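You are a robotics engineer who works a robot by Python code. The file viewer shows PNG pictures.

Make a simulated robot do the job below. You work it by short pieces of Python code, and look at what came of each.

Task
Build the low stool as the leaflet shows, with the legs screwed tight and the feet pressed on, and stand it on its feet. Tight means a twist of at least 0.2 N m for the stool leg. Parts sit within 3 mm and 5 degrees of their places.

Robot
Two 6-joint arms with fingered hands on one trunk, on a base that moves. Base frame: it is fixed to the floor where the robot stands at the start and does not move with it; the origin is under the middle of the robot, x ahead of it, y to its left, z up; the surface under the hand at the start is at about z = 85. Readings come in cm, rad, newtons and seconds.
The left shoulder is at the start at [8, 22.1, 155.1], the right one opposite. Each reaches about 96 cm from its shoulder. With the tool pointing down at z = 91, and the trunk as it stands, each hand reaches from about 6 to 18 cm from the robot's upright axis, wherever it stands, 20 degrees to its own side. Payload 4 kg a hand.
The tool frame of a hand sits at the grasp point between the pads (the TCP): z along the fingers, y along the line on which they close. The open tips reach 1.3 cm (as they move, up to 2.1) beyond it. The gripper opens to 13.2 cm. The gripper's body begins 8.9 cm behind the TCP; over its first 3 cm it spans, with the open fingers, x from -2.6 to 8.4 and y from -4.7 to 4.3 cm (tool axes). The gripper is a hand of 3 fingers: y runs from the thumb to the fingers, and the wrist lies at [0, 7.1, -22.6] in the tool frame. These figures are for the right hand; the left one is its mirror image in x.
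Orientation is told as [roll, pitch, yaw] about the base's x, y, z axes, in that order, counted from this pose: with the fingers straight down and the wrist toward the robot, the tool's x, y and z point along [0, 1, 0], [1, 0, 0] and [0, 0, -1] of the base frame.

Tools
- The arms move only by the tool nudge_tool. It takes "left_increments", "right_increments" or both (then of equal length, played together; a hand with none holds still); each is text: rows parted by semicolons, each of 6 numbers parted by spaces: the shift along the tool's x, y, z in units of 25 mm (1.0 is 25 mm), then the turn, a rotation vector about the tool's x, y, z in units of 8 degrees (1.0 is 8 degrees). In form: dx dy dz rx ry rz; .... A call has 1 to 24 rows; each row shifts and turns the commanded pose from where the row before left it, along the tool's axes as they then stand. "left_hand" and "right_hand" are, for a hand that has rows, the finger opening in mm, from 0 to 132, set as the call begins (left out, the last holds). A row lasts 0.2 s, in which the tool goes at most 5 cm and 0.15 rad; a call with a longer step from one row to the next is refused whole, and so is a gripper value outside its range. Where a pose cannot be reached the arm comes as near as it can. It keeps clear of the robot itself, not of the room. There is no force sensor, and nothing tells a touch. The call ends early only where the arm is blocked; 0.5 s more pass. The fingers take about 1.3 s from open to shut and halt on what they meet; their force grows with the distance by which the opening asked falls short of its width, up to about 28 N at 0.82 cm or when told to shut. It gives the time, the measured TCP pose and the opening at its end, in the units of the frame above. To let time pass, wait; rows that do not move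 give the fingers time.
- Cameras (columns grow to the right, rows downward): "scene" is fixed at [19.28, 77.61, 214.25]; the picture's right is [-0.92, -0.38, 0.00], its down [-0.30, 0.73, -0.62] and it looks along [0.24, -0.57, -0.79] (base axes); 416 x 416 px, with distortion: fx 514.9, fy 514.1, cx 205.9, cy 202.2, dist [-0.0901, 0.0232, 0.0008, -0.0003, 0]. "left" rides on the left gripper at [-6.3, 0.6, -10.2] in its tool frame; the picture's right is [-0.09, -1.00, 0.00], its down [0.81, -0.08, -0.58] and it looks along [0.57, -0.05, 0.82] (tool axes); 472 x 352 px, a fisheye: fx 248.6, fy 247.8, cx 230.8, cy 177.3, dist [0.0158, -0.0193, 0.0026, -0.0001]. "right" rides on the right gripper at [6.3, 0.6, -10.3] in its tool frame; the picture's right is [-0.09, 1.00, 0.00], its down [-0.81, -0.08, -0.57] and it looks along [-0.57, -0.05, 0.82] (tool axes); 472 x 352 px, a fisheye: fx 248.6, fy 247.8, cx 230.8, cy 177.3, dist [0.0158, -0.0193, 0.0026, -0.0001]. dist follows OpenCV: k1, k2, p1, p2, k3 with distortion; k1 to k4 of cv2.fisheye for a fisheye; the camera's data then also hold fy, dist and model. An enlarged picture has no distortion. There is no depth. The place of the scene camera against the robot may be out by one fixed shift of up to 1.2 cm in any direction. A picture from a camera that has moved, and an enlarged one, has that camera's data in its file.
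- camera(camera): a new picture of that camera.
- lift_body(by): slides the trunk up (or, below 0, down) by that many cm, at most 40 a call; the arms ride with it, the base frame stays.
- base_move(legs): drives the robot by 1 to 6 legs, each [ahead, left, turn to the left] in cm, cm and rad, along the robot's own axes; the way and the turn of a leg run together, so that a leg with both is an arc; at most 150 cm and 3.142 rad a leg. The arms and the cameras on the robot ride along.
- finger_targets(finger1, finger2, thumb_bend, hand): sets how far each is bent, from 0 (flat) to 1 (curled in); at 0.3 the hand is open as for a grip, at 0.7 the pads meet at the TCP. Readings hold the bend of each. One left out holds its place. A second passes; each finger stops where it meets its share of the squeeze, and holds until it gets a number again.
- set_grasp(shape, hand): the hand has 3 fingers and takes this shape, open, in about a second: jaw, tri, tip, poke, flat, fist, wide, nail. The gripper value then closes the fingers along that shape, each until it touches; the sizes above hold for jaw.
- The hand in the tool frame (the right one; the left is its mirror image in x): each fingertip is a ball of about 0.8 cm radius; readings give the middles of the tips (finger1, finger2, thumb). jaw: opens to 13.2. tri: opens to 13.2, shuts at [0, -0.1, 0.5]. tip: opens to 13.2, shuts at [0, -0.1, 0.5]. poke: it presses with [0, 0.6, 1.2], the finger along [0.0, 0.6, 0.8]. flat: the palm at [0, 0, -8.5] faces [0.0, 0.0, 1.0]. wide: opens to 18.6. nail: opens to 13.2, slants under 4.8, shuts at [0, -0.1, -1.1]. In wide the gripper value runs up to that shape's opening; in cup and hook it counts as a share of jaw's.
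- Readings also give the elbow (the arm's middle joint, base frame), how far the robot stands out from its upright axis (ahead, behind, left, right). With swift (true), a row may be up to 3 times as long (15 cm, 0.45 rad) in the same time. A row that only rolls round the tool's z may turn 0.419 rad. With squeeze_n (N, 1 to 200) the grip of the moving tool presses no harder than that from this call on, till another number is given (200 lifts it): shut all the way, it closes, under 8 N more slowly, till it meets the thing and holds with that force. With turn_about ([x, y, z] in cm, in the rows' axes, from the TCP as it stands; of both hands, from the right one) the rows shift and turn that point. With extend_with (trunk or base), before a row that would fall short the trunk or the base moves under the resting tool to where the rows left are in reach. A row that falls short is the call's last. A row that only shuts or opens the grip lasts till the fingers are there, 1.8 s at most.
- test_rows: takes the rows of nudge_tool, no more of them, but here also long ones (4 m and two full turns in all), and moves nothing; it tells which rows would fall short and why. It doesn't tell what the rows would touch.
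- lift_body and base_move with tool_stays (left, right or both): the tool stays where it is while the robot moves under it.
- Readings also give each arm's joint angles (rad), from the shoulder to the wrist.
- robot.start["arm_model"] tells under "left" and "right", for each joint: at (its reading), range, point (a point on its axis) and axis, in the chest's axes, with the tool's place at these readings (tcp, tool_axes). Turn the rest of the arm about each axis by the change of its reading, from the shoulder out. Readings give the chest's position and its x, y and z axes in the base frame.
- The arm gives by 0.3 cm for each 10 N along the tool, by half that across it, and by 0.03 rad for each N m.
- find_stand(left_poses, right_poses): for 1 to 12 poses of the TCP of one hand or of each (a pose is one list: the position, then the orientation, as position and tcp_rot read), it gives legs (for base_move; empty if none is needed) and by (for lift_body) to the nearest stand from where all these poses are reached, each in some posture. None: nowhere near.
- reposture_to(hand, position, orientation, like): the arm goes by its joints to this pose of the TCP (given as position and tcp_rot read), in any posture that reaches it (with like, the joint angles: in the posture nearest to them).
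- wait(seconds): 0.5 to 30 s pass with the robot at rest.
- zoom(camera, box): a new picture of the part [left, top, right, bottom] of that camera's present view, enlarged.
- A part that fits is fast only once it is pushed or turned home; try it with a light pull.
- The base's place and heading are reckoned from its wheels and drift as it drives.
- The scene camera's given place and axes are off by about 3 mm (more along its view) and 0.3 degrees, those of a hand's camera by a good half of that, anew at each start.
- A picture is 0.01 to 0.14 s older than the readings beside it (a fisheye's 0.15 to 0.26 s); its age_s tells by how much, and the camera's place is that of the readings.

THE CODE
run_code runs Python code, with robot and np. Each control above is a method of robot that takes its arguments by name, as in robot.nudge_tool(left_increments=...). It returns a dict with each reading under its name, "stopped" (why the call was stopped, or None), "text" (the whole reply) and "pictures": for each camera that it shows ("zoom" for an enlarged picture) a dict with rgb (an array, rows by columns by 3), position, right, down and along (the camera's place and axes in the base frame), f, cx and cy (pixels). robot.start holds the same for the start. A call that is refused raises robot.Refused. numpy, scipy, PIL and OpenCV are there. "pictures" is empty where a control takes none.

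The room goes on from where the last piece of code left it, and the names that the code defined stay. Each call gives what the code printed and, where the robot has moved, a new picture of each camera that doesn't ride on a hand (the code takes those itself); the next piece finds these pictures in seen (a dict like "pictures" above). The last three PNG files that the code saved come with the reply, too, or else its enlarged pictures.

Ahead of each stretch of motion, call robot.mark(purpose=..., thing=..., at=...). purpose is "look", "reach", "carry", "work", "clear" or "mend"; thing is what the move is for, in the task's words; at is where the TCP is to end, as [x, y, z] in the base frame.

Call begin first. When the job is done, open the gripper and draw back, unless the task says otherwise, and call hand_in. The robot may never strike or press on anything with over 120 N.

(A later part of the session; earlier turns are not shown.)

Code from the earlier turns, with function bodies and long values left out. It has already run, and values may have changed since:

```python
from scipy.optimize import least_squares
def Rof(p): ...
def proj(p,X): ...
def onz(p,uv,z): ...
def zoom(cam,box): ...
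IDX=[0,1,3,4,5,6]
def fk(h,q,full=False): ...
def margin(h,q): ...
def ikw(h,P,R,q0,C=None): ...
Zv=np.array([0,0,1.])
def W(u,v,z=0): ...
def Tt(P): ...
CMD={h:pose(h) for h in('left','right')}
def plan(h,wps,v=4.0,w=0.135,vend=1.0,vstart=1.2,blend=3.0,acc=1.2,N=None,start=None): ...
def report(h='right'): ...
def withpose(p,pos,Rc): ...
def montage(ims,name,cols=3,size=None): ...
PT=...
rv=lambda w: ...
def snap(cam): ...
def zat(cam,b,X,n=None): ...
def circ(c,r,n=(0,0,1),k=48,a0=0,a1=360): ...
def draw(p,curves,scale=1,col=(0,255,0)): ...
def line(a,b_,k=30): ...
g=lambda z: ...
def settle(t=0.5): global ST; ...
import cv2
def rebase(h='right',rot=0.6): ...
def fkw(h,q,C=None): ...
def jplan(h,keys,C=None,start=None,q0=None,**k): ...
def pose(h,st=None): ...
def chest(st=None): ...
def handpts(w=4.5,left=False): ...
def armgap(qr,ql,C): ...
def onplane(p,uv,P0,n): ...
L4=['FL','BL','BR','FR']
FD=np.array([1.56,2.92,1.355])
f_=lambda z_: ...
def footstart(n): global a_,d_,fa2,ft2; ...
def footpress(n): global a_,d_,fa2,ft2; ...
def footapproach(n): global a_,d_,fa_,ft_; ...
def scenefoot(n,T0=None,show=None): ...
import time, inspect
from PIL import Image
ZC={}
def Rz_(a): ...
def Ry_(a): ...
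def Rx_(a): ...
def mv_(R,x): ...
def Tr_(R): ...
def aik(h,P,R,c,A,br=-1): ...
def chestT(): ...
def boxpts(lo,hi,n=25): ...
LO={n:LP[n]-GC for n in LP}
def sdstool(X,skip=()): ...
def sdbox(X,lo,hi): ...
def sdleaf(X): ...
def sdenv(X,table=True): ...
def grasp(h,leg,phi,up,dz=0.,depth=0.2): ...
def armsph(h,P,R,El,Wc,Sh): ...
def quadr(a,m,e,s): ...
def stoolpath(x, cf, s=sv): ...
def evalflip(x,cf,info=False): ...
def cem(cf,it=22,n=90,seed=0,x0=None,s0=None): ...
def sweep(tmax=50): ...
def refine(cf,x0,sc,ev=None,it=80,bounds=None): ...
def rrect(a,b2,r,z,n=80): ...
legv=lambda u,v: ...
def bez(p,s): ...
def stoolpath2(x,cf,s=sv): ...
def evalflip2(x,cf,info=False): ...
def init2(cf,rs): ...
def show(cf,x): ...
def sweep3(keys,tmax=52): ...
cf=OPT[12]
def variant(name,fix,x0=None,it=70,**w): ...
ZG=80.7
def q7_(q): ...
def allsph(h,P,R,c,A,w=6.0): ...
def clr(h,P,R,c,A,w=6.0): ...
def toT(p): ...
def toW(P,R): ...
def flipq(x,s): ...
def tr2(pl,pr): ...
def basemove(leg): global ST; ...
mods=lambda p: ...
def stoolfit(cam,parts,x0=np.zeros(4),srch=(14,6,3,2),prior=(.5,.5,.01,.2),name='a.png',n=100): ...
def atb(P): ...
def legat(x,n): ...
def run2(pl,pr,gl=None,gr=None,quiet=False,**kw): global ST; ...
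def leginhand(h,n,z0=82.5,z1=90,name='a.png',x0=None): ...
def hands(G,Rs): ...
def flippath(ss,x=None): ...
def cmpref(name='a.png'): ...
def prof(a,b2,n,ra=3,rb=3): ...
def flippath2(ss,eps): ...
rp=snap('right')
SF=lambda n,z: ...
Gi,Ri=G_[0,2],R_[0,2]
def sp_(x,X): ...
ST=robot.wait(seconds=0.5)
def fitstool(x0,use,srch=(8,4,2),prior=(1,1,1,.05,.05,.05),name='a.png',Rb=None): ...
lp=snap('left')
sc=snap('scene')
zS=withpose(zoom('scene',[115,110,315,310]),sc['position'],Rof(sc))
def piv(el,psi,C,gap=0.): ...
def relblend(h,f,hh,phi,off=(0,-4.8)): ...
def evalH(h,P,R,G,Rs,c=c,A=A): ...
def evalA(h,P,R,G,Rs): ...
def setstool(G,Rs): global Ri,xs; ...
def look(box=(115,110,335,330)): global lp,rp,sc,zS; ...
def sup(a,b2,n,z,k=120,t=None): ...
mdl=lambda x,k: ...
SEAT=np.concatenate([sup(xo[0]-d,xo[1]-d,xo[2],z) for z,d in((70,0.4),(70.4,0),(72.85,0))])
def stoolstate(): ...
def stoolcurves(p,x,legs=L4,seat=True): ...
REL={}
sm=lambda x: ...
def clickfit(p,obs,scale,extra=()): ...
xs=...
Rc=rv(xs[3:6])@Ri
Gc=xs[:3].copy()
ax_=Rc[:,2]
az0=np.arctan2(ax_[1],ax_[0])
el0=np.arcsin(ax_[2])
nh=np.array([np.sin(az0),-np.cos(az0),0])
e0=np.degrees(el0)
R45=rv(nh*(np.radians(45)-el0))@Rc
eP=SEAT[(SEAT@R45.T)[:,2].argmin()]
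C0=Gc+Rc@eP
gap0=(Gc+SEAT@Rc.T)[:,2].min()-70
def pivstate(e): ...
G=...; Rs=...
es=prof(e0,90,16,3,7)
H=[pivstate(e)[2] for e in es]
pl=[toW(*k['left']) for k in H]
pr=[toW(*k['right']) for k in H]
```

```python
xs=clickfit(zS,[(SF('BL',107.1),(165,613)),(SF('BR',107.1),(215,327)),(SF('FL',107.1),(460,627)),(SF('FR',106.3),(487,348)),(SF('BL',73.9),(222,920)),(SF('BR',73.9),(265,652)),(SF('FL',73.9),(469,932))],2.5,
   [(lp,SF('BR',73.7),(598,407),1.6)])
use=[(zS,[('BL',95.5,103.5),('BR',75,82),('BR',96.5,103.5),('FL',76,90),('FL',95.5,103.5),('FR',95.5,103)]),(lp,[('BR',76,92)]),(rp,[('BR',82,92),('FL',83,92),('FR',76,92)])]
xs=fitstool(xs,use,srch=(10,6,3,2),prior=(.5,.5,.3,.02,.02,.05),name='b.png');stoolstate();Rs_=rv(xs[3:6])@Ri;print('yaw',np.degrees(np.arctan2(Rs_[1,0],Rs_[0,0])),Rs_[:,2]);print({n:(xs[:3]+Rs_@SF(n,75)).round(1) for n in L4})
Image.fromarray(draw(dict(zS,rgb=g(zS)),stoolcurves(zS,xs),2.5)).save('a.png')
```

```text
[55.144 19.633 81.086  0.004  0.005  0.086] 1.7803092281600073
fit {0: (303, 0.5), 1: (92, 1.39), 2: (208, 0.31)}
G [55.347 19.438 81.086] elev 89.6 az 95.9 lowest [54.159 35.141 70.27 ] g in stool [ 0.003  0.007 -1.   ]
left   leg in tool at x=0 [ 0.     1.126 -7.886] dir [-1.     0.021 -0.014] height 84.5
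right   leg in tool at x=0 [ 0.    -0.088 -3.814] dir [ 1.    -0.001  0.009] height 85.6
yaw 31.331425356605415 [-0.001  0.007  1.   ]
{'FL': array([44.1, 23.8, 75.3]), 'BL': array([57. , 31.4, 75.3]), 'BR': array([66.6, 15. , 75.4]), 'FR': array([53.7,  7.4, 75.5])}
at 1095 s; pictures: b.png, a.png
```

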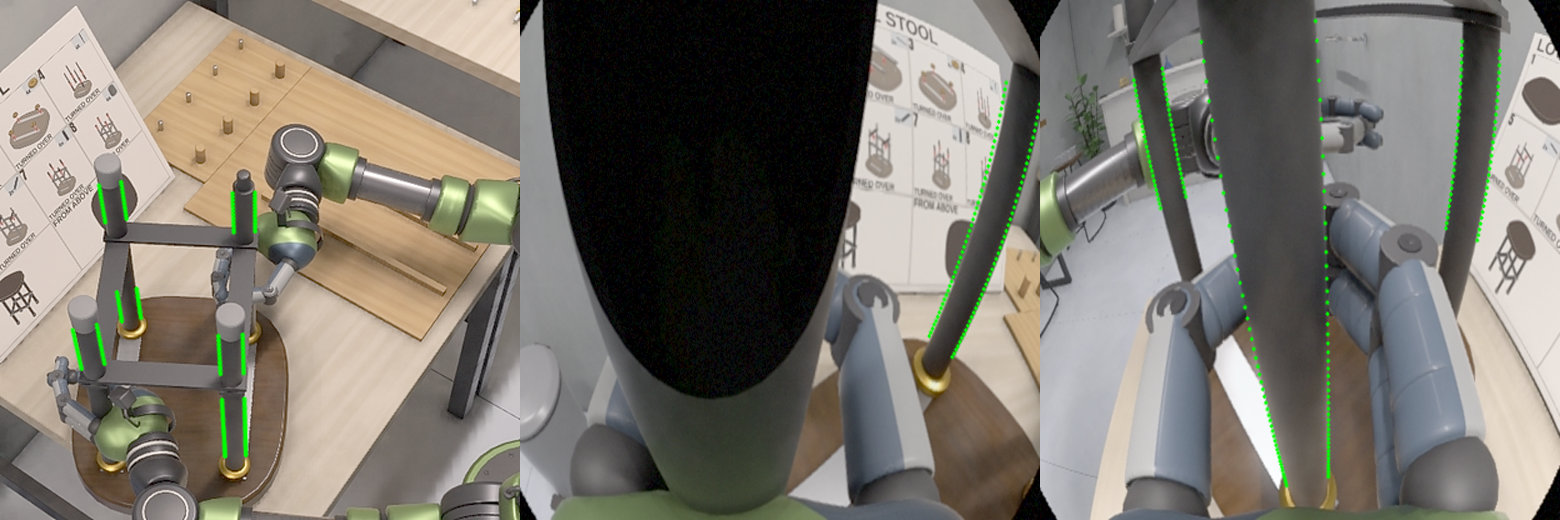

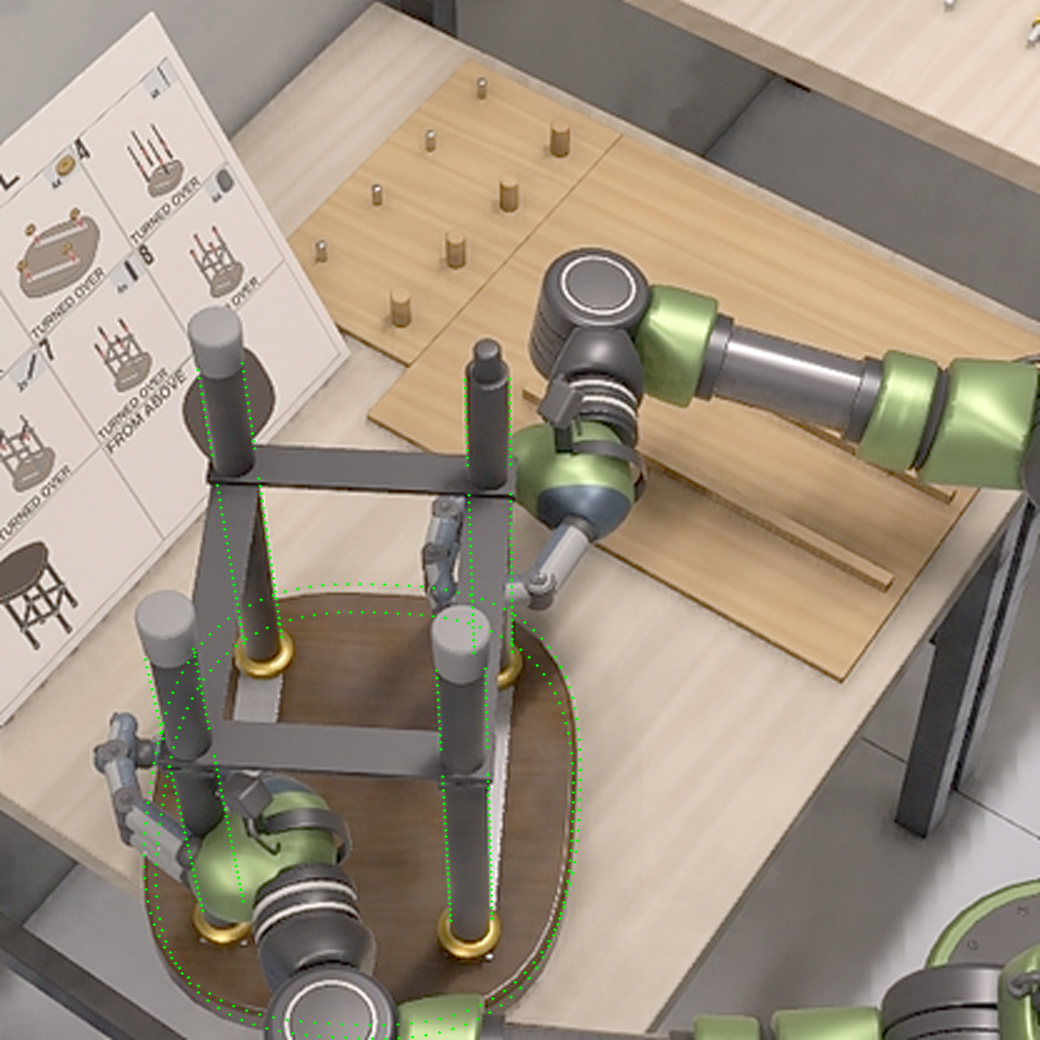

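```python
bx=[[170,290,296,416],[260,200,386,326],[290,90,416,216],[70,270,216,416],[150,100,270,220],[240,140,340,240]]
montage([g(zoom('scene',b_)) for b_ in bx],'a.png',3,520)
montage([g(zoom('right',[0,60,170,330])),g(zoom('left',[0,150,150,352])),g(zoom('left',[340,130,472,352]))],'b.png',3,520)
```

```text
at 1102 s; pictures: a.png, b.png
```

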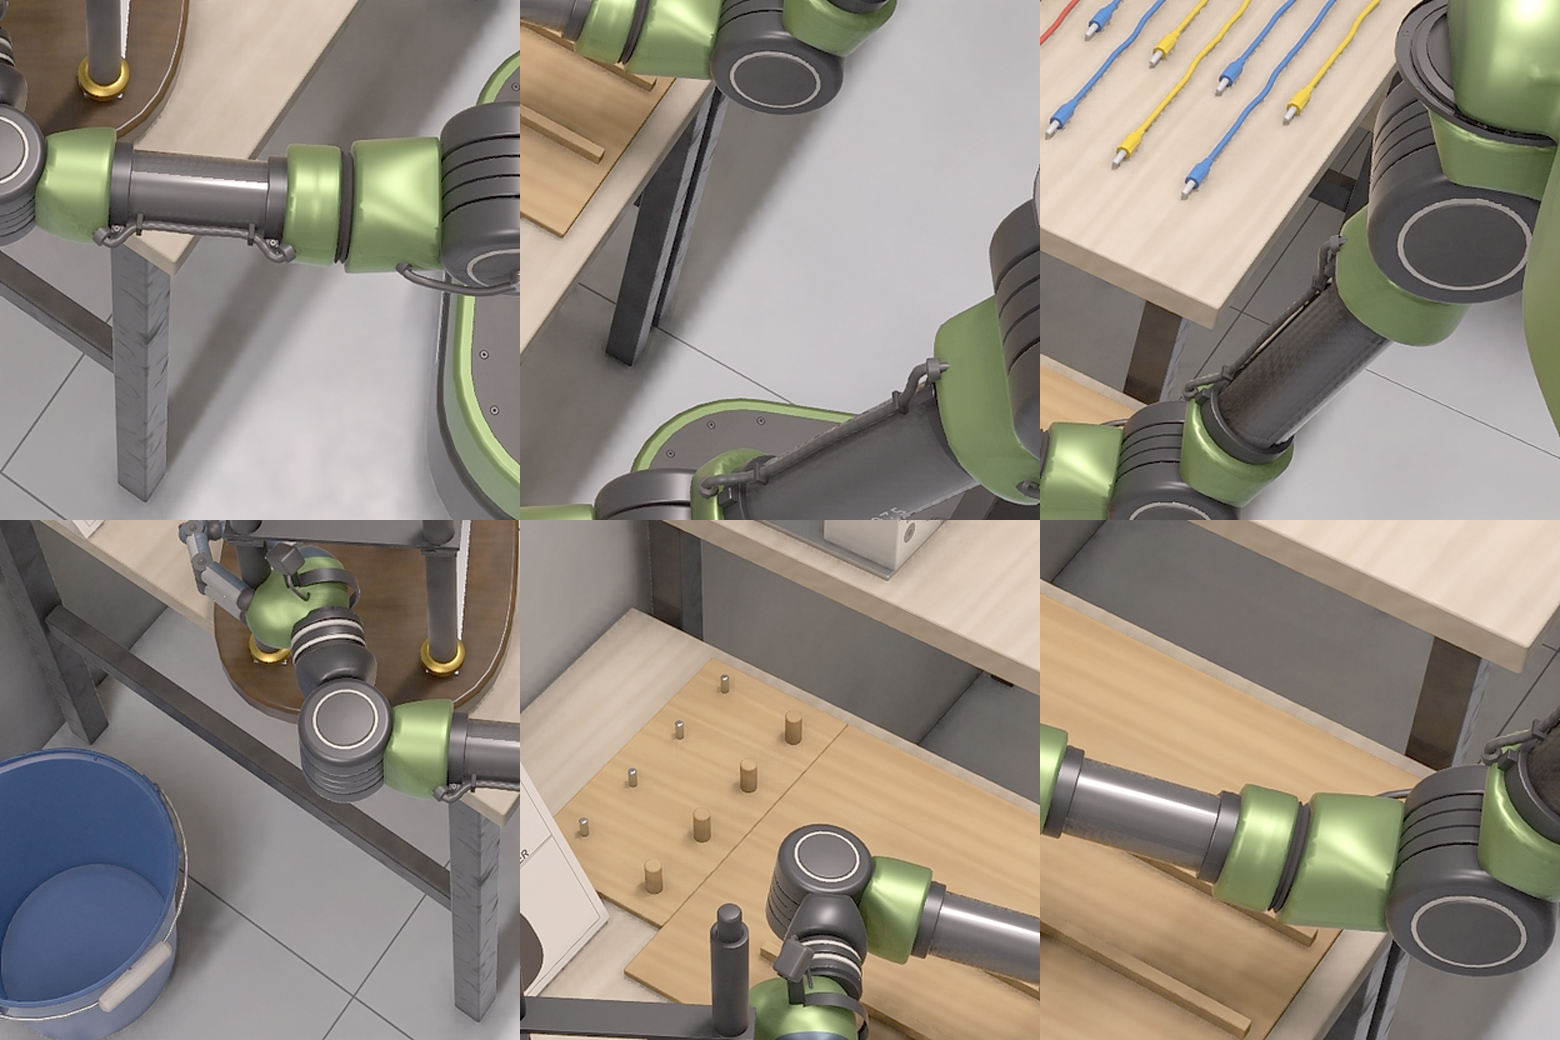

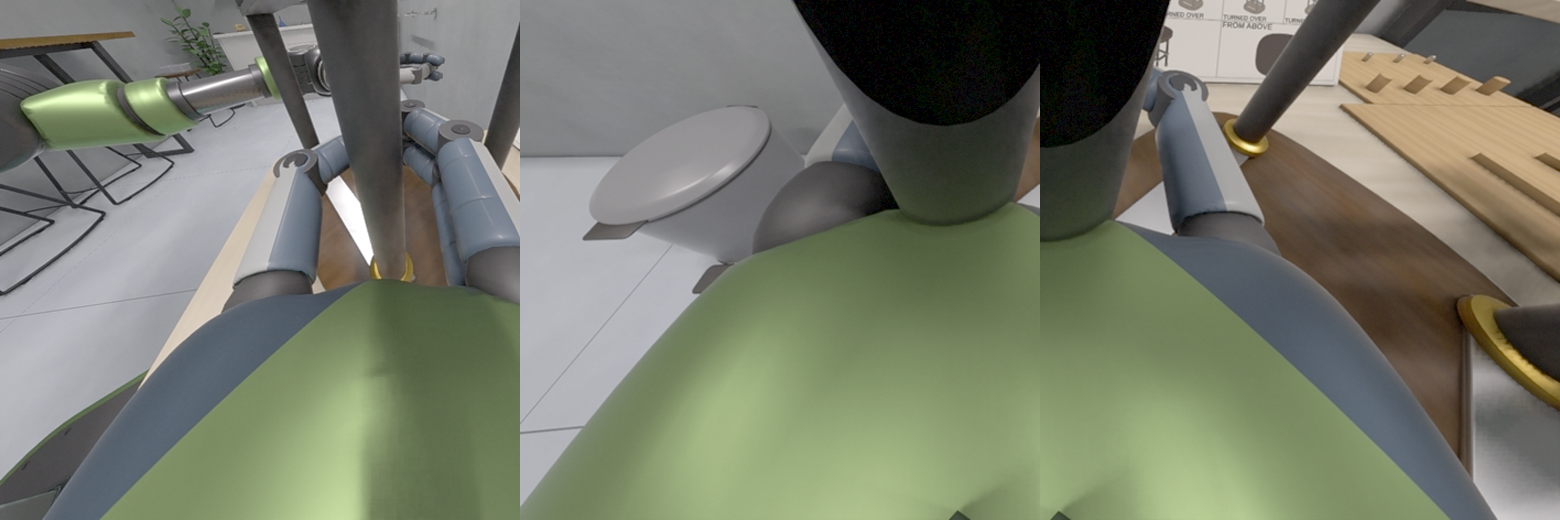

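```python
Rs_=rv(xs[3:6])@Ri;YS=np.arctan2(Rs_[1,0],Rs_[0,0]);GS=np.r_[xs[:2],ZG];RS=Rz_(np.array(YS));setstool(GS,RS)
PT0={n:PT[n].copy() for n in L4}
for n in L4: PT[n]=W(*(GS+RS@np.r_[LO[n],0])[:2],PT0[n][2])
TLEG=[([35,23.5,0],[40,28.5,68]),([35,-40,0],[40,-35,68]),([35,-50,0],[40,-45,82]),([95,23.5,0],[100,28.5,68]),([40,24,18],[96,28,30]),([40,-39.5,18],[96,-35.5,30])]
def sdenv2(X):
    d=np.minimum(sdenv(X),X[...,2])
    for lo,hi in TLEG:d=np.minimum(d,sdbox(X,lo,hi))
    return np.minimum(d,np.hypot(np.maximum(np.hypot(X[...,0]-BK[0],X[...,1]-BK[1])-16,0),np.maximum(X[...,2]-30,0)))
BK=Tt(onz(sc,[84,374],28))[:2];print('bucket',BK)
def clr2(h,P,R,w=6.0,C=None):
    c,A=C or chestT();X,r,q=allsph(h,P,R,c,A,w);Xc=(X-np.r_[c[:2],0])@A
    return round(float((sdstool((X-GS)@RS)-r).min()),1),round(float((sdenv2(X)-r).min()),1),round(float((sdbox(Xc,[-29,-28,0],[27,28,24])-r).min()),1),round(float(margin(h,q7_(q))),2)
def aboutleg(h,dphi,back,dz=0,dy=0):
    P,R=toT(CMD[h]);L=Tt(PT[cf[h]]);Q=Rz_(np.array(dphi));R2=Q@R;return toW(L+Q@(P-L)-back*R2[:,2]+dy*R2[:,1]+[0,0,dz],R2)
rebase('left',1.0);rebase('right',1.0)
kl=[aboutleg('left',-0.1,4,0,0.8),aboutleg('left',-0.4,12.5,0,1.0)];kr=[aboutleg('right',-0.25,8,0.5)]
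for h,k in(('left',kl),('right',kr)): print(h,[clr2(h,*toT(p_)) for p_ in plan(h,k,v=2.5)])
# search a pose for the left camera
c,A=chestT();rs=np.random.RandomState(0);N=30000
Pq=np.c_[rs.uniform(0,32,N),rs.uniform(25,60,N),rs.uniform(30,70,N)];az=rs.uniform(-1.6,0,N);pit=rs.uniform(0.2,1.5,N)
zt=np.c_[np.cos(pit)*np.cos(az),np.cos(pit)*np.sin(az),-np.sin(pit)];xt=np.c_[-np.sin(pit)*np.cos(az),-np.sin(pit)*np.sin(az),-np.cos(pit)];Rq=np.stack([xt,np.cross(zt,xt),zt],-1)
Rq=Rq@Rz_(rs.uniform(-np.pi,np.pi,N)*(rs.rand(N)<0.7))
q,El,Wc,Sh,ex=aik('left',Pq,Rq,c,A);rg=ZC['left']['rg'][IDX];m=np.minimum(q-rg[:,0],rg[:,1]-q).min(1)
X,r=armsph('left',Pq,Rq,El,Wc,Sh);ok=(m>0.2)&(ex==0)&(q[:,2]>0.45)&(np.abs(q[:,4])>0.4)&((sdenv2(X)-r).min(1)>7)&((sdbox((X-np.r_[c[:2],0])@A,[-29,-28,0],[27,28,24])-r).min(1)>8)
FP=np.array([[u_,v_,1.5] for u_ in np.arange(20,102,8) for v_ in np.arange(-70,28,8)]);wF=np.exp(-np.hypot(FP[:,0]-32,FP[:,1]+12)/45)
def cover(h,P,R):
    sg=1 if h=='left' else -1;Cc=P+R@[-6.3*sg,0.6,-10.2];d=(FP-Cc)@R;a=np.degrees(np.arctan2(d[:,0]*sg,d[:,2]));b2=np.degrees(np.arctan2(np.abs(d[:,1]),np.hypot(d[:,0],d[:,2])))
    return (wF*((a>-2)&(a<58)&(b2<np.where(a<22,48,28)))).sum()/wF.sum()
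ql=np.array(ST['left_joint angles'])[IDX];idx=np.where(ok)[0];scs=np.array([cover('left',Pq[i],Rq[i])-0.06*np.abs(q[i]-ql).max()-0.01*max(0,(Pq[i]+Rq[i]@[-6.3,0.6,-10.2])[2]-58) for i in idx])
for j in np.argsort(-scs)[:6]: i=idx[j];print(round(scs[j],2),round(cover('left',Pq[i],Rq[i]),2),Pq[i].round(0),q[i].round(2),Rq[i][:,2].round(2),Rq[i][:,0].round(2))
qlook=q7_(q[idx[np.argmax(scs)]]);print(ql)
```

```text
bucket [76.116 50.444]
left [(-0.5, 10.7, 54.6, 0.67), (1.2, 11.0, 54.3, 0.56), (1.6, 11.5, 54.5, 0.43), (0.9, 12.3, 54.8, 0.3), (2.0, 12.8, 55.2, 0.17), (3.1, 13.2, 55.6, 0.09)]
right [(2.0, 4.5, 51.6, 0.21), (0.9, 4.4, 50.9, 0.24), (1.7, 5.0, 50.5, 0.28), (2.8, 5.7, 50.3, 0.29)]
0.93 1.0 [16. 44. 51.] [ 1.14  0.16  0.86  1.3  -1.73  1.06] [ 0.62 -0.24 -0.75] [-0.28 -0.96  0.08]
0.93 1.0 [14. 35. 46.] [ 1.17 -0.09  1.08  1.21 -1.59  1.07] [ 0.53 -0.18 -0.83] [-0.16 -0.98  0.11]
0.93 1.0 [16. 39. 42.] [ 1.13  0.08  0.65  1.49 -1.27  1.1 ] [ 0.59 -0.14 -0.79] [ 0.2  -0.93  0.31]
0.93 1.0 [10. 42. 46.] [ 1.28  0.18  0.72  1.14 -1.62  1.09] [ 0.51 -0.25 -0.82] [-0.11 -0.97  0.23]
0.93 1.0 [15. 33. 42.] [ 1.21 -0.02  0.71  1.42 -1.44  0.96] [ 0.64 -0.15 -0.76] [ 0.07 -0.97  0.25]
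0.93 1.0 [14. 48. 51.] [ 1.18  0.17  0.9   1.26 -1.62  1.13] [ 0.57 -0.15 -0.81] [-0.14 -0.99  0.08]
[ 0.089  0.398  1.21   1.538 -1.271  0.038]
at 1102 s; pictures: none, as the robot has not moved
```

```python
qlook=np.array([1.17,0.05,0,1.0,1.25,-1.65,1.07]);ql=np.array(ST['left_joint angles'])
kl=[aboutleg('left',-0.1,4,0,0.8),aboutleg('left',-0.3,11.5,0,1.0)];kq=[ikw('left',*k,ql)[0] for k in kl]
via=np.array([0.85,0.15,0,1.55,1.4,-1.75,0.45]);print(Tt(fkw('left',via)[0]))
pl=jplan('left',[list(kq[0]),list(kq[1]),list(via),list(qlook)],v=3.8,w=0.13,vstart=1.0,acc=0.6)
pr=plan('right',[aboutleg('right',-0.25,8.5,0.5)],v=2.0,vstart=0.9,acc=0.6);pr=pr+[pr[-1]]*(len(pl)-len(pr))
cl=[clr2('left',*toT(p_)) for p_ in pl];print(len(pl),cl);print(tr2(pl,pr))
if min(c_[0] for c_ in cl[1:])>0.3 and min(c_[1] for c_ in cl)>3:
    robot.mark(purpose='clear',thing='stool',at=atb(pr[-1][0]))
    run2([CMD['left']],[CMD['right']],gl=62,gr=62)
    print(ST['left_fingertips'],ST['right_fingertips'])
    if ST['left_width']>5.5 and ST['right_width']>5.5:
        robot.mark(purpose='mend',thing='foot (look for it on the floor)',at=atb(pl[-1][0]))
        run2(pl,pr);settle();lp=snap('left');Image.fromarray(cv2.resize(g(lp),None,fx=2.5,fy=2.5,interpolation=cv2.INTER_CUBIC)).save('a.png')
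```

```text
[32.191 53.086 77.772]
26 [(-0.7, 10.7, 54.6, 0.69), (0.4, 10.8, 54.3, 0.61), (2.2, 11.2, 54.2, 0.49), (0.6, 11.7, 54.2, 0.33), (2.3, 12.6, 54.2, 0.22), (3.2, 13.5, 54.1, 0.22), (5.8, 13.9, 53.9, 0.22), (9.0, 14.4, 53.5, 0.22), (11.6, 15.1, 53.1, 0.23), (13.1, 15.8, 52.6, 0.23), (14.8, 16.5, 52.2, 0.24), (16.7, 17.1, 51.8, 0.25), (18.6, 17.6, 51.5, 0.26), (20.5, 18.3, 51.3, 0.26), (22.1, 18.8, 51.1, 0.27), (23.5, 19.3, 51.0, 0.28), (24.7, 19.7, 50.9, 0.29), (25.6, 20.1, 48.7, 0.3), (26.4, 20.3, 45.2, 0.31), (27.1, 20.2, 41.5, 0.32), (27.7, 19.8, 37.9, 0.33), (28.2, 19.2, 34.4, 0.34), (28.6, 18.8, 31.4, 0.35), (28.9, 18.6, 29.1, 0.35), (29.1, 18.4, 27.5, 0.36), (29.2, 18.4, 26.3, 0.36)]
every row is in reach
left fingertips at the last pose, as now bent (base frame): [[24.6, 38.1, 49.1], [23.7, 35.9, 49.3], [22.6, 37.6, 48.4]]
right fingertips at the last pose, as now bent (base frame): [[52.2, -7.9, 87.7], [52.1, -7.9, 85.3], [52.0, -8.1, 86.5]]
left t=1106.5 tab [64.804 29.831 84.56 ] yaw_t 86.7 err [-0.035 -0.028 -0.1  ] [ 0.002 -0.005  0.002] w 6.43 chest z 120.75 stopped: None
right t=1106.5 tab [54.166 11.274 86.1  ] yaw_t -5.9 err [ 0.024 -0.015  0.   ] [-0. -0. -0.] w 6.14 chest z 120.75 stopped: None
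[[-1.2, 4.25, 0.53], [1.18, 3.91, 0.58], [0.06, -4.07, 0.36]] [[1.25, 3.8, 0.58], [-1.16, 3.86, 0.57], [0.02, -4.01, 0.38]]
left t=1113.3 tab [14.722 41.44  48.63 ] yaw_t 171.4 err [ 0.002 -0.251 -0.695] [-0.004  0.     0.002] w 6.28 chest z 120.84 stopped: None
right t=1113.3 tab [52.127  3.14  86.58 ] yaw_t -20.0 err [-0.002  0.062 -0.001] [0.001 0.004 0.004] w 6.14 chest z 120.84 stopped: None
at 1114 s; pictures: scene, a.png
```

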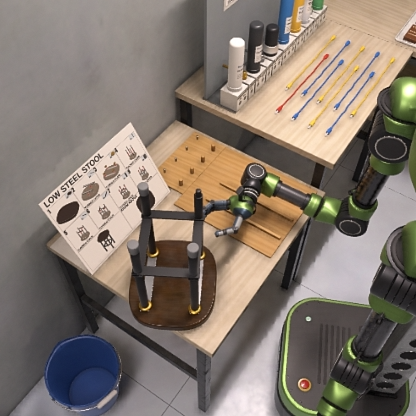

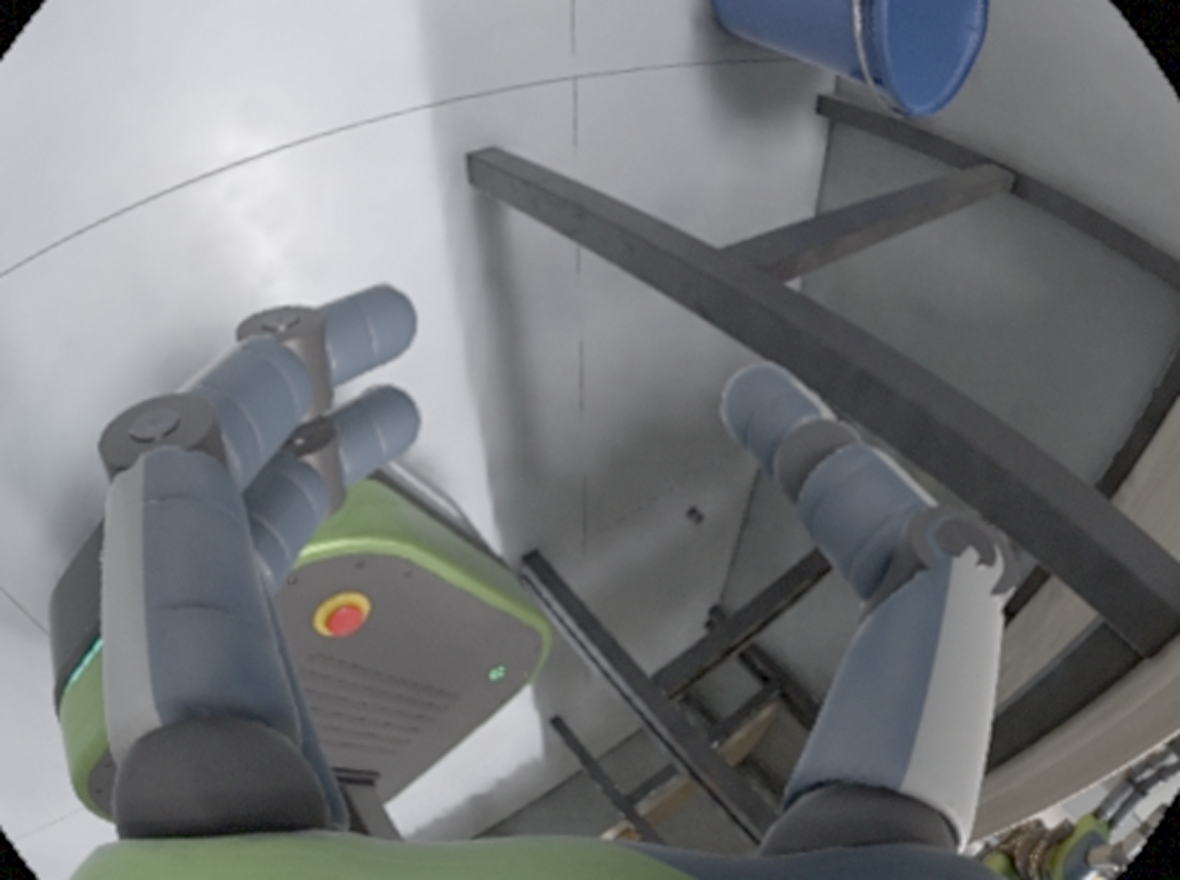

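```python
rebase('left');lp=snap('left');Xf=onz(lp,[(695+.5)/2.5-.5,(514+.5)/2.5-.5],1.5);print(Tt(Xf))
z1=zat('left',lp,Xf,40);z2=zat('left',lp,Xf,150)
grid=[line(W(u_,-130,0),W(u_,30,0),80) for u_ in(40,60,80,100)]+[line(W(30,v_,0),W(103,v_,0),40) for v_ in(20,0,-20,-40,-60,-80)]
montage([g(z1),draw(dict(z2,rgb=g(z2)),grid)],'a.png',2,760)
z3=zat('left',lp,W(65,-20,35),230);Image.fromarray(cv2.resize(g(z3),None,fx=2,fy=2,interpolation=cv2.INTER_CUBIC)).save('b.png')
print(Tt(lp['position']))
```

```text
[ 76.789 -55.818   1.5  ]
[ 9.56  49.367 56.214]
at 1114 s; pictures: a.png, b.png
```

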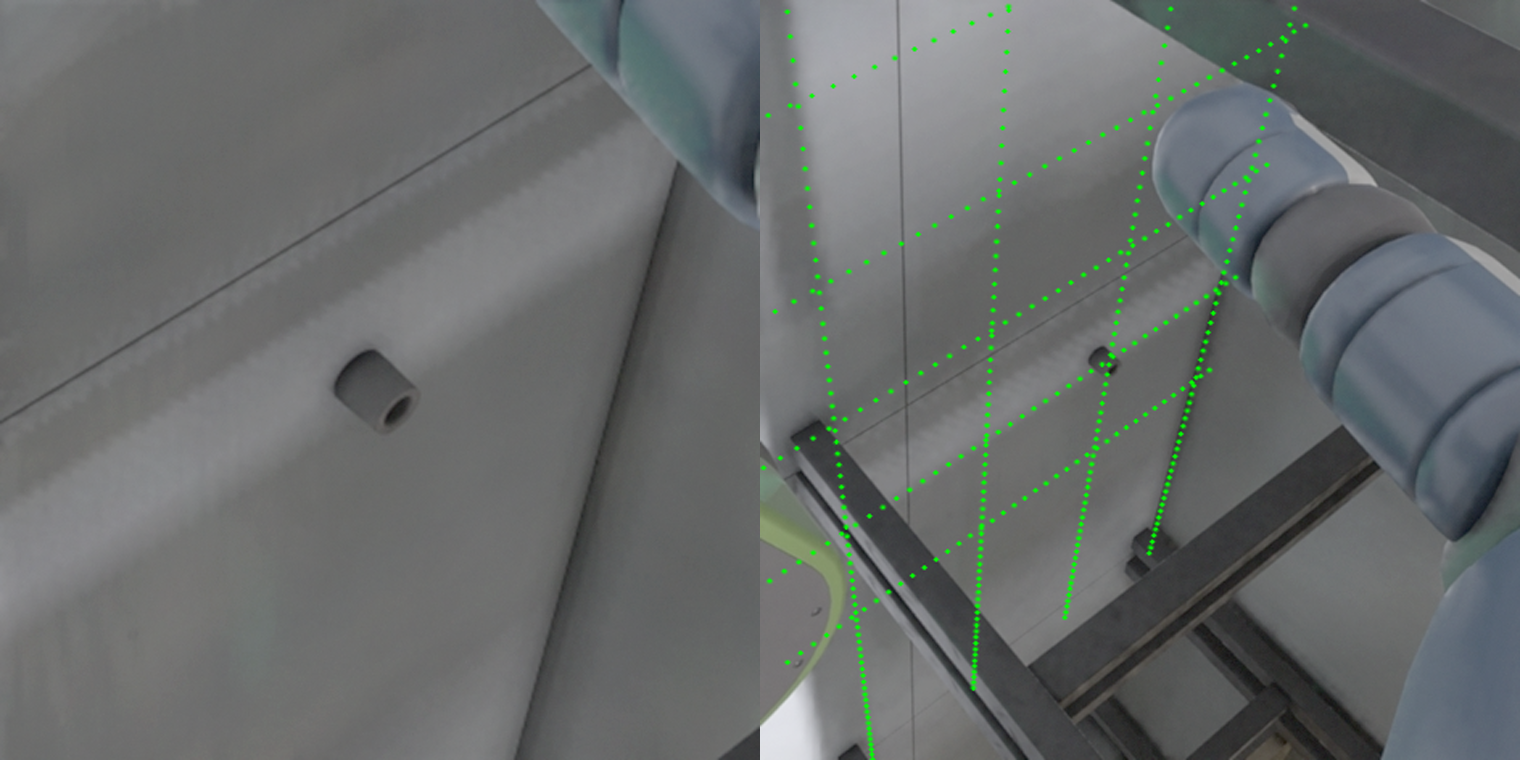

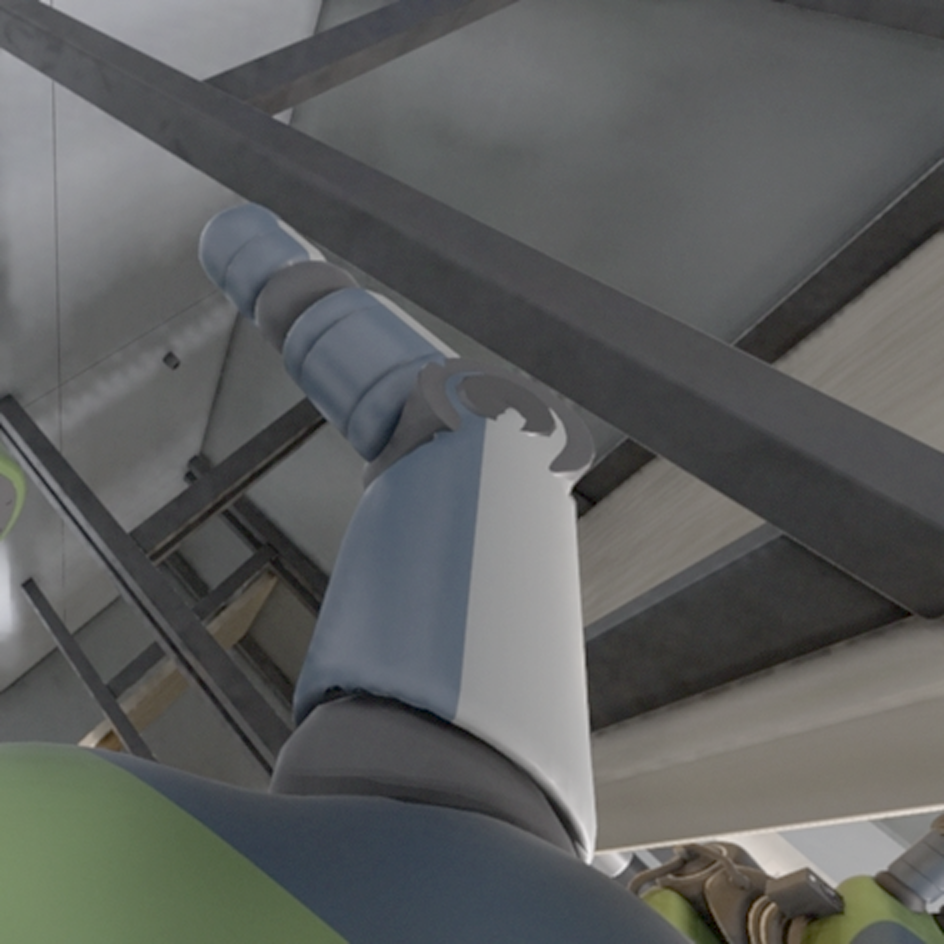

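```python
sc=snap('scene');zA=withpose(zoom('scene',[266,0,416,150]),sc['position'],Rof(sc));zB=withpose(zoom('scene',[256,140,416,300]),sc['position'],Rof(sc))
gridz=lambda z,us,vs:[line(W(u_,vs[0],z),W(u_,vs[-1],z),int(abs(vs[0]-vs[-1])/2)+1) for u_ in us]+[line(W(us[0],v_,z),W(us[-1],v_,z),int(abs(us[0]-us[-1])/2)+1) for v_ in vs]
montage([draw(dict(zA,rgb=g(zA)),gridz(85,[10,20,30,40],[-40,-60,-80,-100,-120,-140]),1.8),draw(dict(zB,rgb=g(zB)),gridz(0,[0,20,40],[-20,-40,-60,-80,-100,-120])+[line(W(33,-42.4,85),W(33,-120,85))],1.8)],'a.png',2,750)
z4=zat('left',lp,W(45,-85,25),120);Image.fromarray(draw(dict(z4,rgb=g(z4)),[line(W(35,-45,0),W(35,-45,82),42),line(W(35,-119,0),W(35,-119,82),42),line(W(35,-119,0),W(100,-119,0),33)],2)).save('b.png')
print(FD)
```

```text
[1.56  2.92  1.355]
at 1114 s; pictures: a.png, b.png
```

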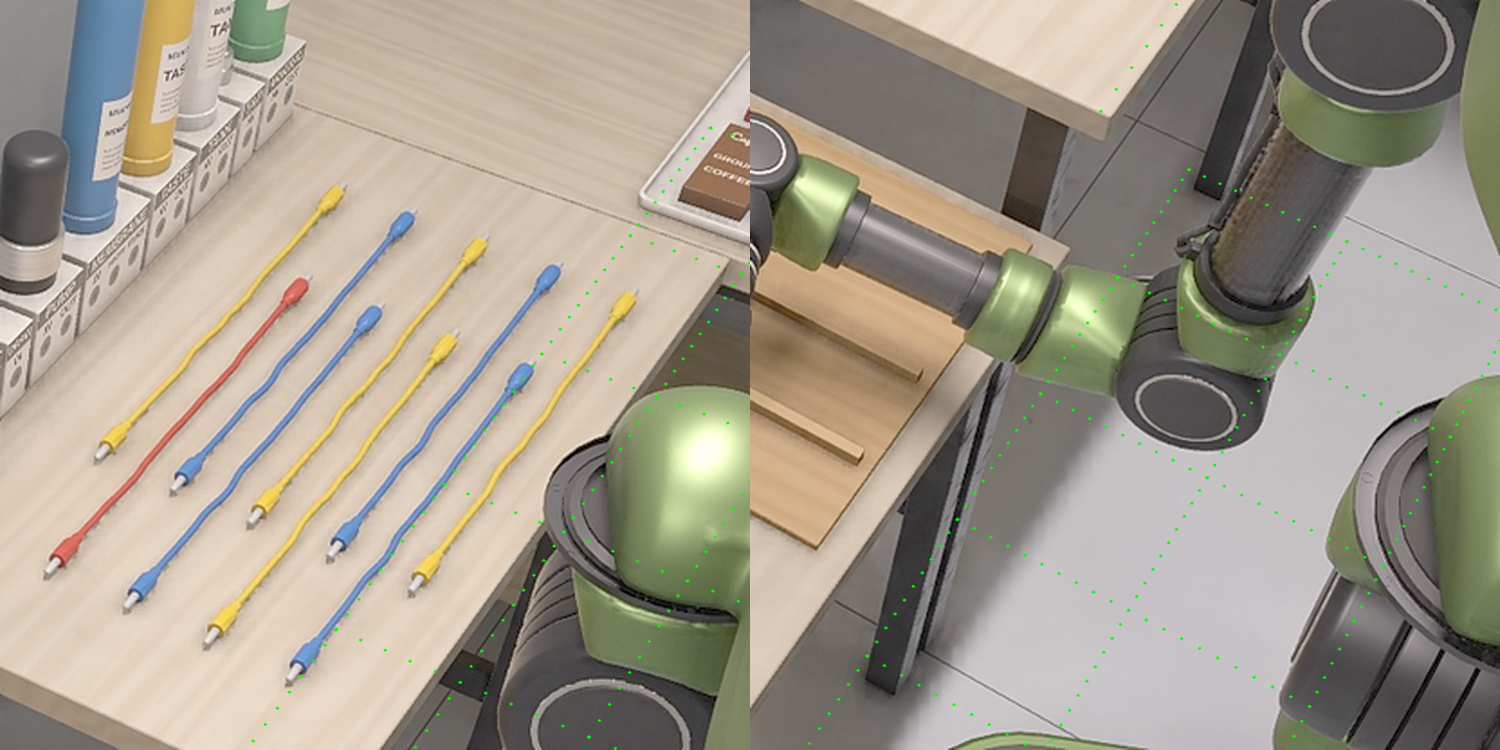

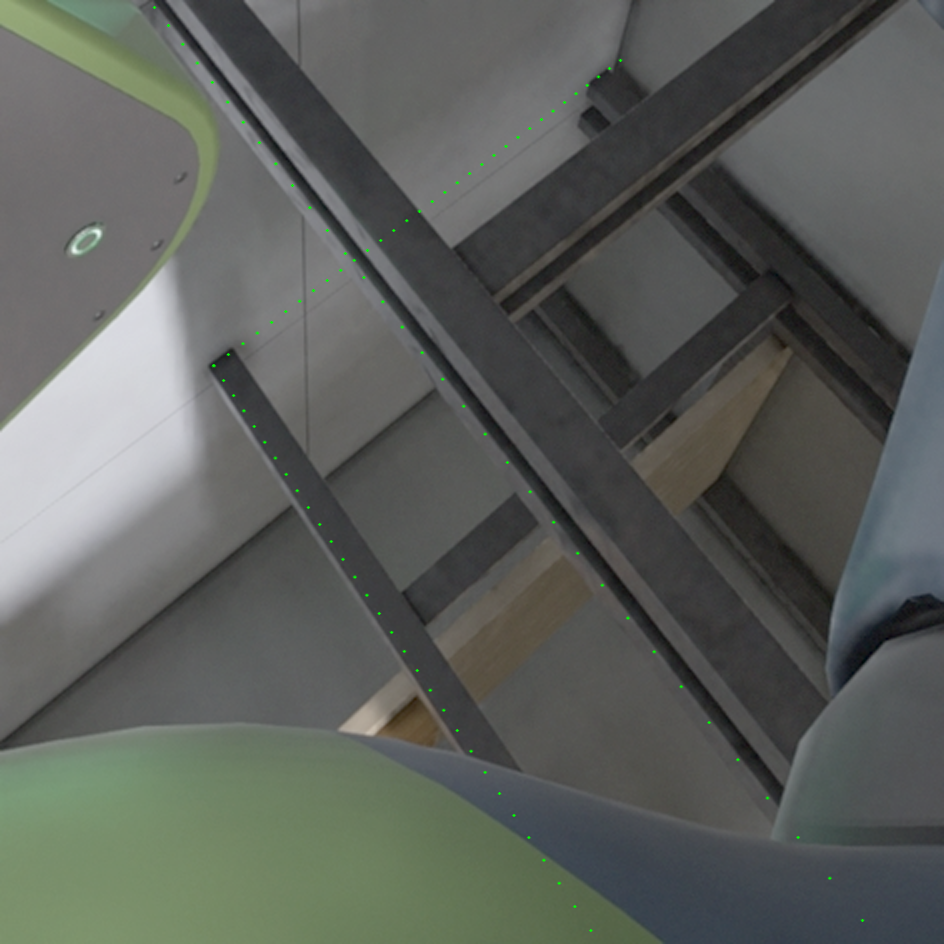

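```python
px=lambda p,s:(np.array(p)+.5)/s-.5
sA=750/416
print('tall top corners',Tt(onz(zB,px((1108-750,120),sA),85)),Tt(onz(zA,px((728,265),sA),85)),Tt(onz(zB,px((1108-750,138),sA),82)))
print('leg feet scene',[Tt(onz(zB,px((x_-750,y_),sA),0)).round(1) for x_,y_ in((866,686),(893,695),(925,648),(1195,190),(1217,199))])
z2=zat('left',lp,Xf,150);s2=760/z2['rgb'].shape[0]
print('leg feet left',[Tt(onz(z2,px((x_-760,y_),s2),0)).round(1) for x_,y_ in((792,438),(816,420),(785,478))])
for p_ in((456,250),(497,297)): print('bar',Tt(onplane(z4,px(p_,2),W(0,-36,0),W(0,1,0))))
for p_ in((402,596),(425,622)): print('far bar',Tt(onplane(z4,px(p_,2),W(0,-116,0),W(0,1,0))))
zf=zat('left',lp,Xf,40);s2=760/zf['rgb'].shape[0];print('foot top',Tt(onz(zf,px((398,408),s2),2.92)),'bottom',Tt(onz(zf,px((357,374),s2),0)))
```

```text
tall top corners [ 32.144 -41.864  85.   ] [  31.37 -120.62   85.  ] [ 32.041 -43.023  82.   ]
leg feet scene [array([ 38.4, -36.9,   0. ]), array([ 35.6, -37.5,   0. ]), array([ 35.5, -44.1,   0. ]), array([  38. , -117.3,    0. ]), array([  35.2, -117.5,    0. ])]
leg feet left [array([ 35.3, -38.2,   0. ]), array([ 38.1, -37.6,   0. ]), array([ 33.9, -43.7,   0. ])]
bar [ 38.111 -36.     30.952]
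bar [ 38.194 -36.     34.543]
far bar [  37.347 -116.      30.71 ]
far bar [  37.765 -116.      33.779]
foot top [ 77.366 -57.048   2.92 ] bottom [ 77.581 -57.565   0.   ]
at 1114 s; pictures: 3543_zoom.png, 3544_zoom.png
```

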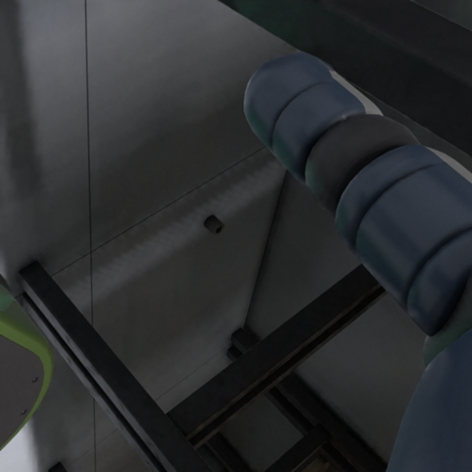

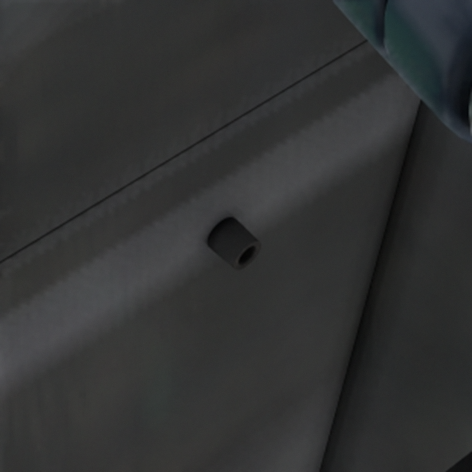

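```python
c,A=chest();Sr=c+A@ZC['right']['S'];z=zat('scene',sc,Sr+[0,0,7],100)
im=g(z)
for r_,zz,col in((7.5,10,(255,0,0)),(7.5,7,(0,255,255)),(9,8.5,(255,255,0))): im=draw(dict(z,rgb=im),[circ(Sr+[0,0,zz],r_,Zv,50)],1,col)
Sl=c+A@ZC['left']['S'];zl=withpose(zoom('scene',[316,200,416,300]),sc['position'],Rof(sc));im2=g(zl)
for r_,zz,col in((7.5,10,(255,0,0)),(7.5,7,(0,255,255)),(9,8.5,(255,255,0))): im2=draw(dict(zl,rgb=im2),[circ(Sl+[0,0,zz],r_,Zv,50)],1,col)
montage([im,im2],'a.png',2,760)
BOX=[([32,-42.3,66],[101,31,72.0]),([34.5,-40,60],[99,28,66]),([31.4,-121,81.5],[101,-42,87]),([34.5,-120,74],[99,-44,82]),([72,-121,85],[101,-45,150]),([-150,-190,80],[101,-121,100]),([-150,-190,0],[101,-123,36]),
     ([35,24.5,0],[39,28.5,68]),([35,-47.8,0],[39,-36.5,82]),([35,-121,0],[39,-116.5,82]),([39,24.5,30],[97,28.5,35]),([39,-47.8,30.5],[97,-36.5,35]),([39,-121,30],[97,-116.5,35]),([100,-200,0],[120,100,200])]
def sdenv2(X):
    d=np.minimum(sdleaf(X),X[...,2])
    for lo,hi in BOX:d=np.minimum(d,sdbox(X,lo,hi))
    return np.minimum(d,np.hypot(np.maximum(np.hypot(X[...,0]-BK[0],X[...,1]-BK[1])-16,0),np.maximum(X[...,2]-30,0)))
def stand(u_,v_,hd,z): return np.array([u_,v_,z],float),Rz_(np.array(hd,float))
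def clrq(h,q,C,w=6.0,skip=0):
    P,R=fkw(h,np.array(q,float),C);c,A=C;qq,El,Wc,Sh,ex=aik(h,P,R,c,A,np.sign(q[5]));X,r=armsph(h,P,R,El,Wc,Sh);hp=handpts(w,h=='left')[skip:-2]
    X=np.r_[P+hp[:,:3]@R.T,X[7:]];r=np.r_[hp[:,3],r[7:]];Xc=(X-np.r_[c[:2],0])@A
    return [round(float(v_),1) for v_ in ((sdstool((X-GS)@RS)-r).min(),(sdenv2(X)-r).min(),(sdbox(Xc,[-29,-28,0],[27,28,24])-r).min())]
BP=np.array([[sx*19+10*np.cos(a),sy*18+10*np.sin(a),12] for sx in(1,-1) for sy in(1,-1) for a in np.linspace(0,2*np.pi,16)]+[[x_,y_,12] for x_ in np.linspace(-19,19,9) for y_ in(-28,28)]+[[x_,y_,12] for y_ in np.linspace(-18,18,9) for x_ in(-29,29)])
def baseclr(C): X=np.r_[C[0][:2],0]+BP@C[1].T;return round(float(min(sdbox(X,lo,hi).min() for lo,hi in BOX)),1)
def arcleg(p0,p1):
    d=Rz_(np.array(-p0[2]))[:2,:2]@(np.array(p1[:2])-p0[:2]);t=p1[2]-p0[2]
    Vm=np.eye(2) if abs(t)<1e-6 else np.array([[np.sin(t),np.cos(t)-1],[1-np.cos(t),np.sin(t)]])/t
    return np.r_[np.linalg.solve(Vm,d),t]
def alongleg(p0,leg,f):
    t=leg[2]*f;Vm=np.eye(2) if abs(t)<1e-6 else np.array([[np.sin(t),np.cos(t)-1],[1-np.cos(t),np.sin(t)]])/t
    return np.r_[np.array(p0[:2])+Rz_(np.array(p0[2]))[:2,:2]@Vm@(leg[:2]*f),p0[2]+t]
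def here(): c,A=chestT();return np.array([c[0],c[1],np.arctan2(A[1,0],A[0,0])])
QLT=np.array([-0.35,-0.12,0,2.1,0.6,-1.7,2.2]);QRT=np.array([0.55,-0.1,0,2.35,1.5,-1.5,0.1])
p0=here();p1=np.array([-7.5,-59.5,np.radians(-80)]);leg=arcleg(p0,p1);print(p0,leg)
for h,q in(('left',QLT),('right',QRT)):print(h,fk(h,q)[0],fk(h,q)[1][:,2])
for f in np.linspace(0,1,9):
    p=alongleg(p0,leg,f);C=stand(*p,120.8);print(p.round(2),baseclr(C),clrq('left',QLT,C),clrq('right',QRT,C))
for z_ in(110,100,90,80,74.7):
    C=stand(*p1,z_);print(z_,clrq('left',QLT,C),clrq('right',QRT,C))
print('arms',armgap(QRT,QLT,chest()))
```

```text
[ -1.222 -10.576   0.421] [ 20.025 -53.181  -1.817]
left [ 36.952   5.348 -50.342] [-0.067  0.054 -0.996]
right [ 51.601 -24.309 -14.21 ] [0.892 0.288 0.348]
[ -1.22 -10.58   0.42] 11.0 [7.9, -1.4, 46.1] [13.6, 8.4, 50.2]
[  3.16 -16.14   0.19] 1.8 [8.7, -3.0, 46.1] [31.3, 0.7, 50.2]
[  6.19 -22.56  -0.03] 0.3 [14.9, -3.0, 46.1] [49.3, 2.8, 50.2]
[  7.68 -29.48  -0.26] -0.5 [24.1, -3.0, 46.1] [61.1, 7.3, 50.2]
[  7.58 -36.57  -0.49] -1.6 [27.2, -5.3, 46.1] [69.7, 10.5, 50.2]
[  5.89 -43.45  -0.71] 1.2 [34.4, -5.3, 46.1] [78.1, 15.1, 50.2]
[  2.69 -49.78  -0.94] 0.1 [44.1, -3.2, 46.1] [85.9, 13.1, 50.2]
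[ -1.85 -55.22  -1.17] 9.0 [54.9, 0.9, 46.1] [92.9, 8.7, 50.2]
[ -7.5 -59.5  -1.4] 15.9 [65.9, 6.6, 46.1] [99.0, 7.8, 50.2]
110 [65.2, 8.2, 35.6] [98.5, 3.6, 39.4]
100 [65.6, 8.7, 26.0] [98.7, 3.6, 29.4]
90 [67.1, 7.0, 16.7] [99.7, 4.7, 19.4]
80 [66.1, 6.8, 9.2] [98.6, 11.8, 9.4]
74.7 [65.8, 8.1, 4.0] [98.3, 16.8, 4.1]
arms 34.21094429451532
at 1114 s; pictures: a.png
```

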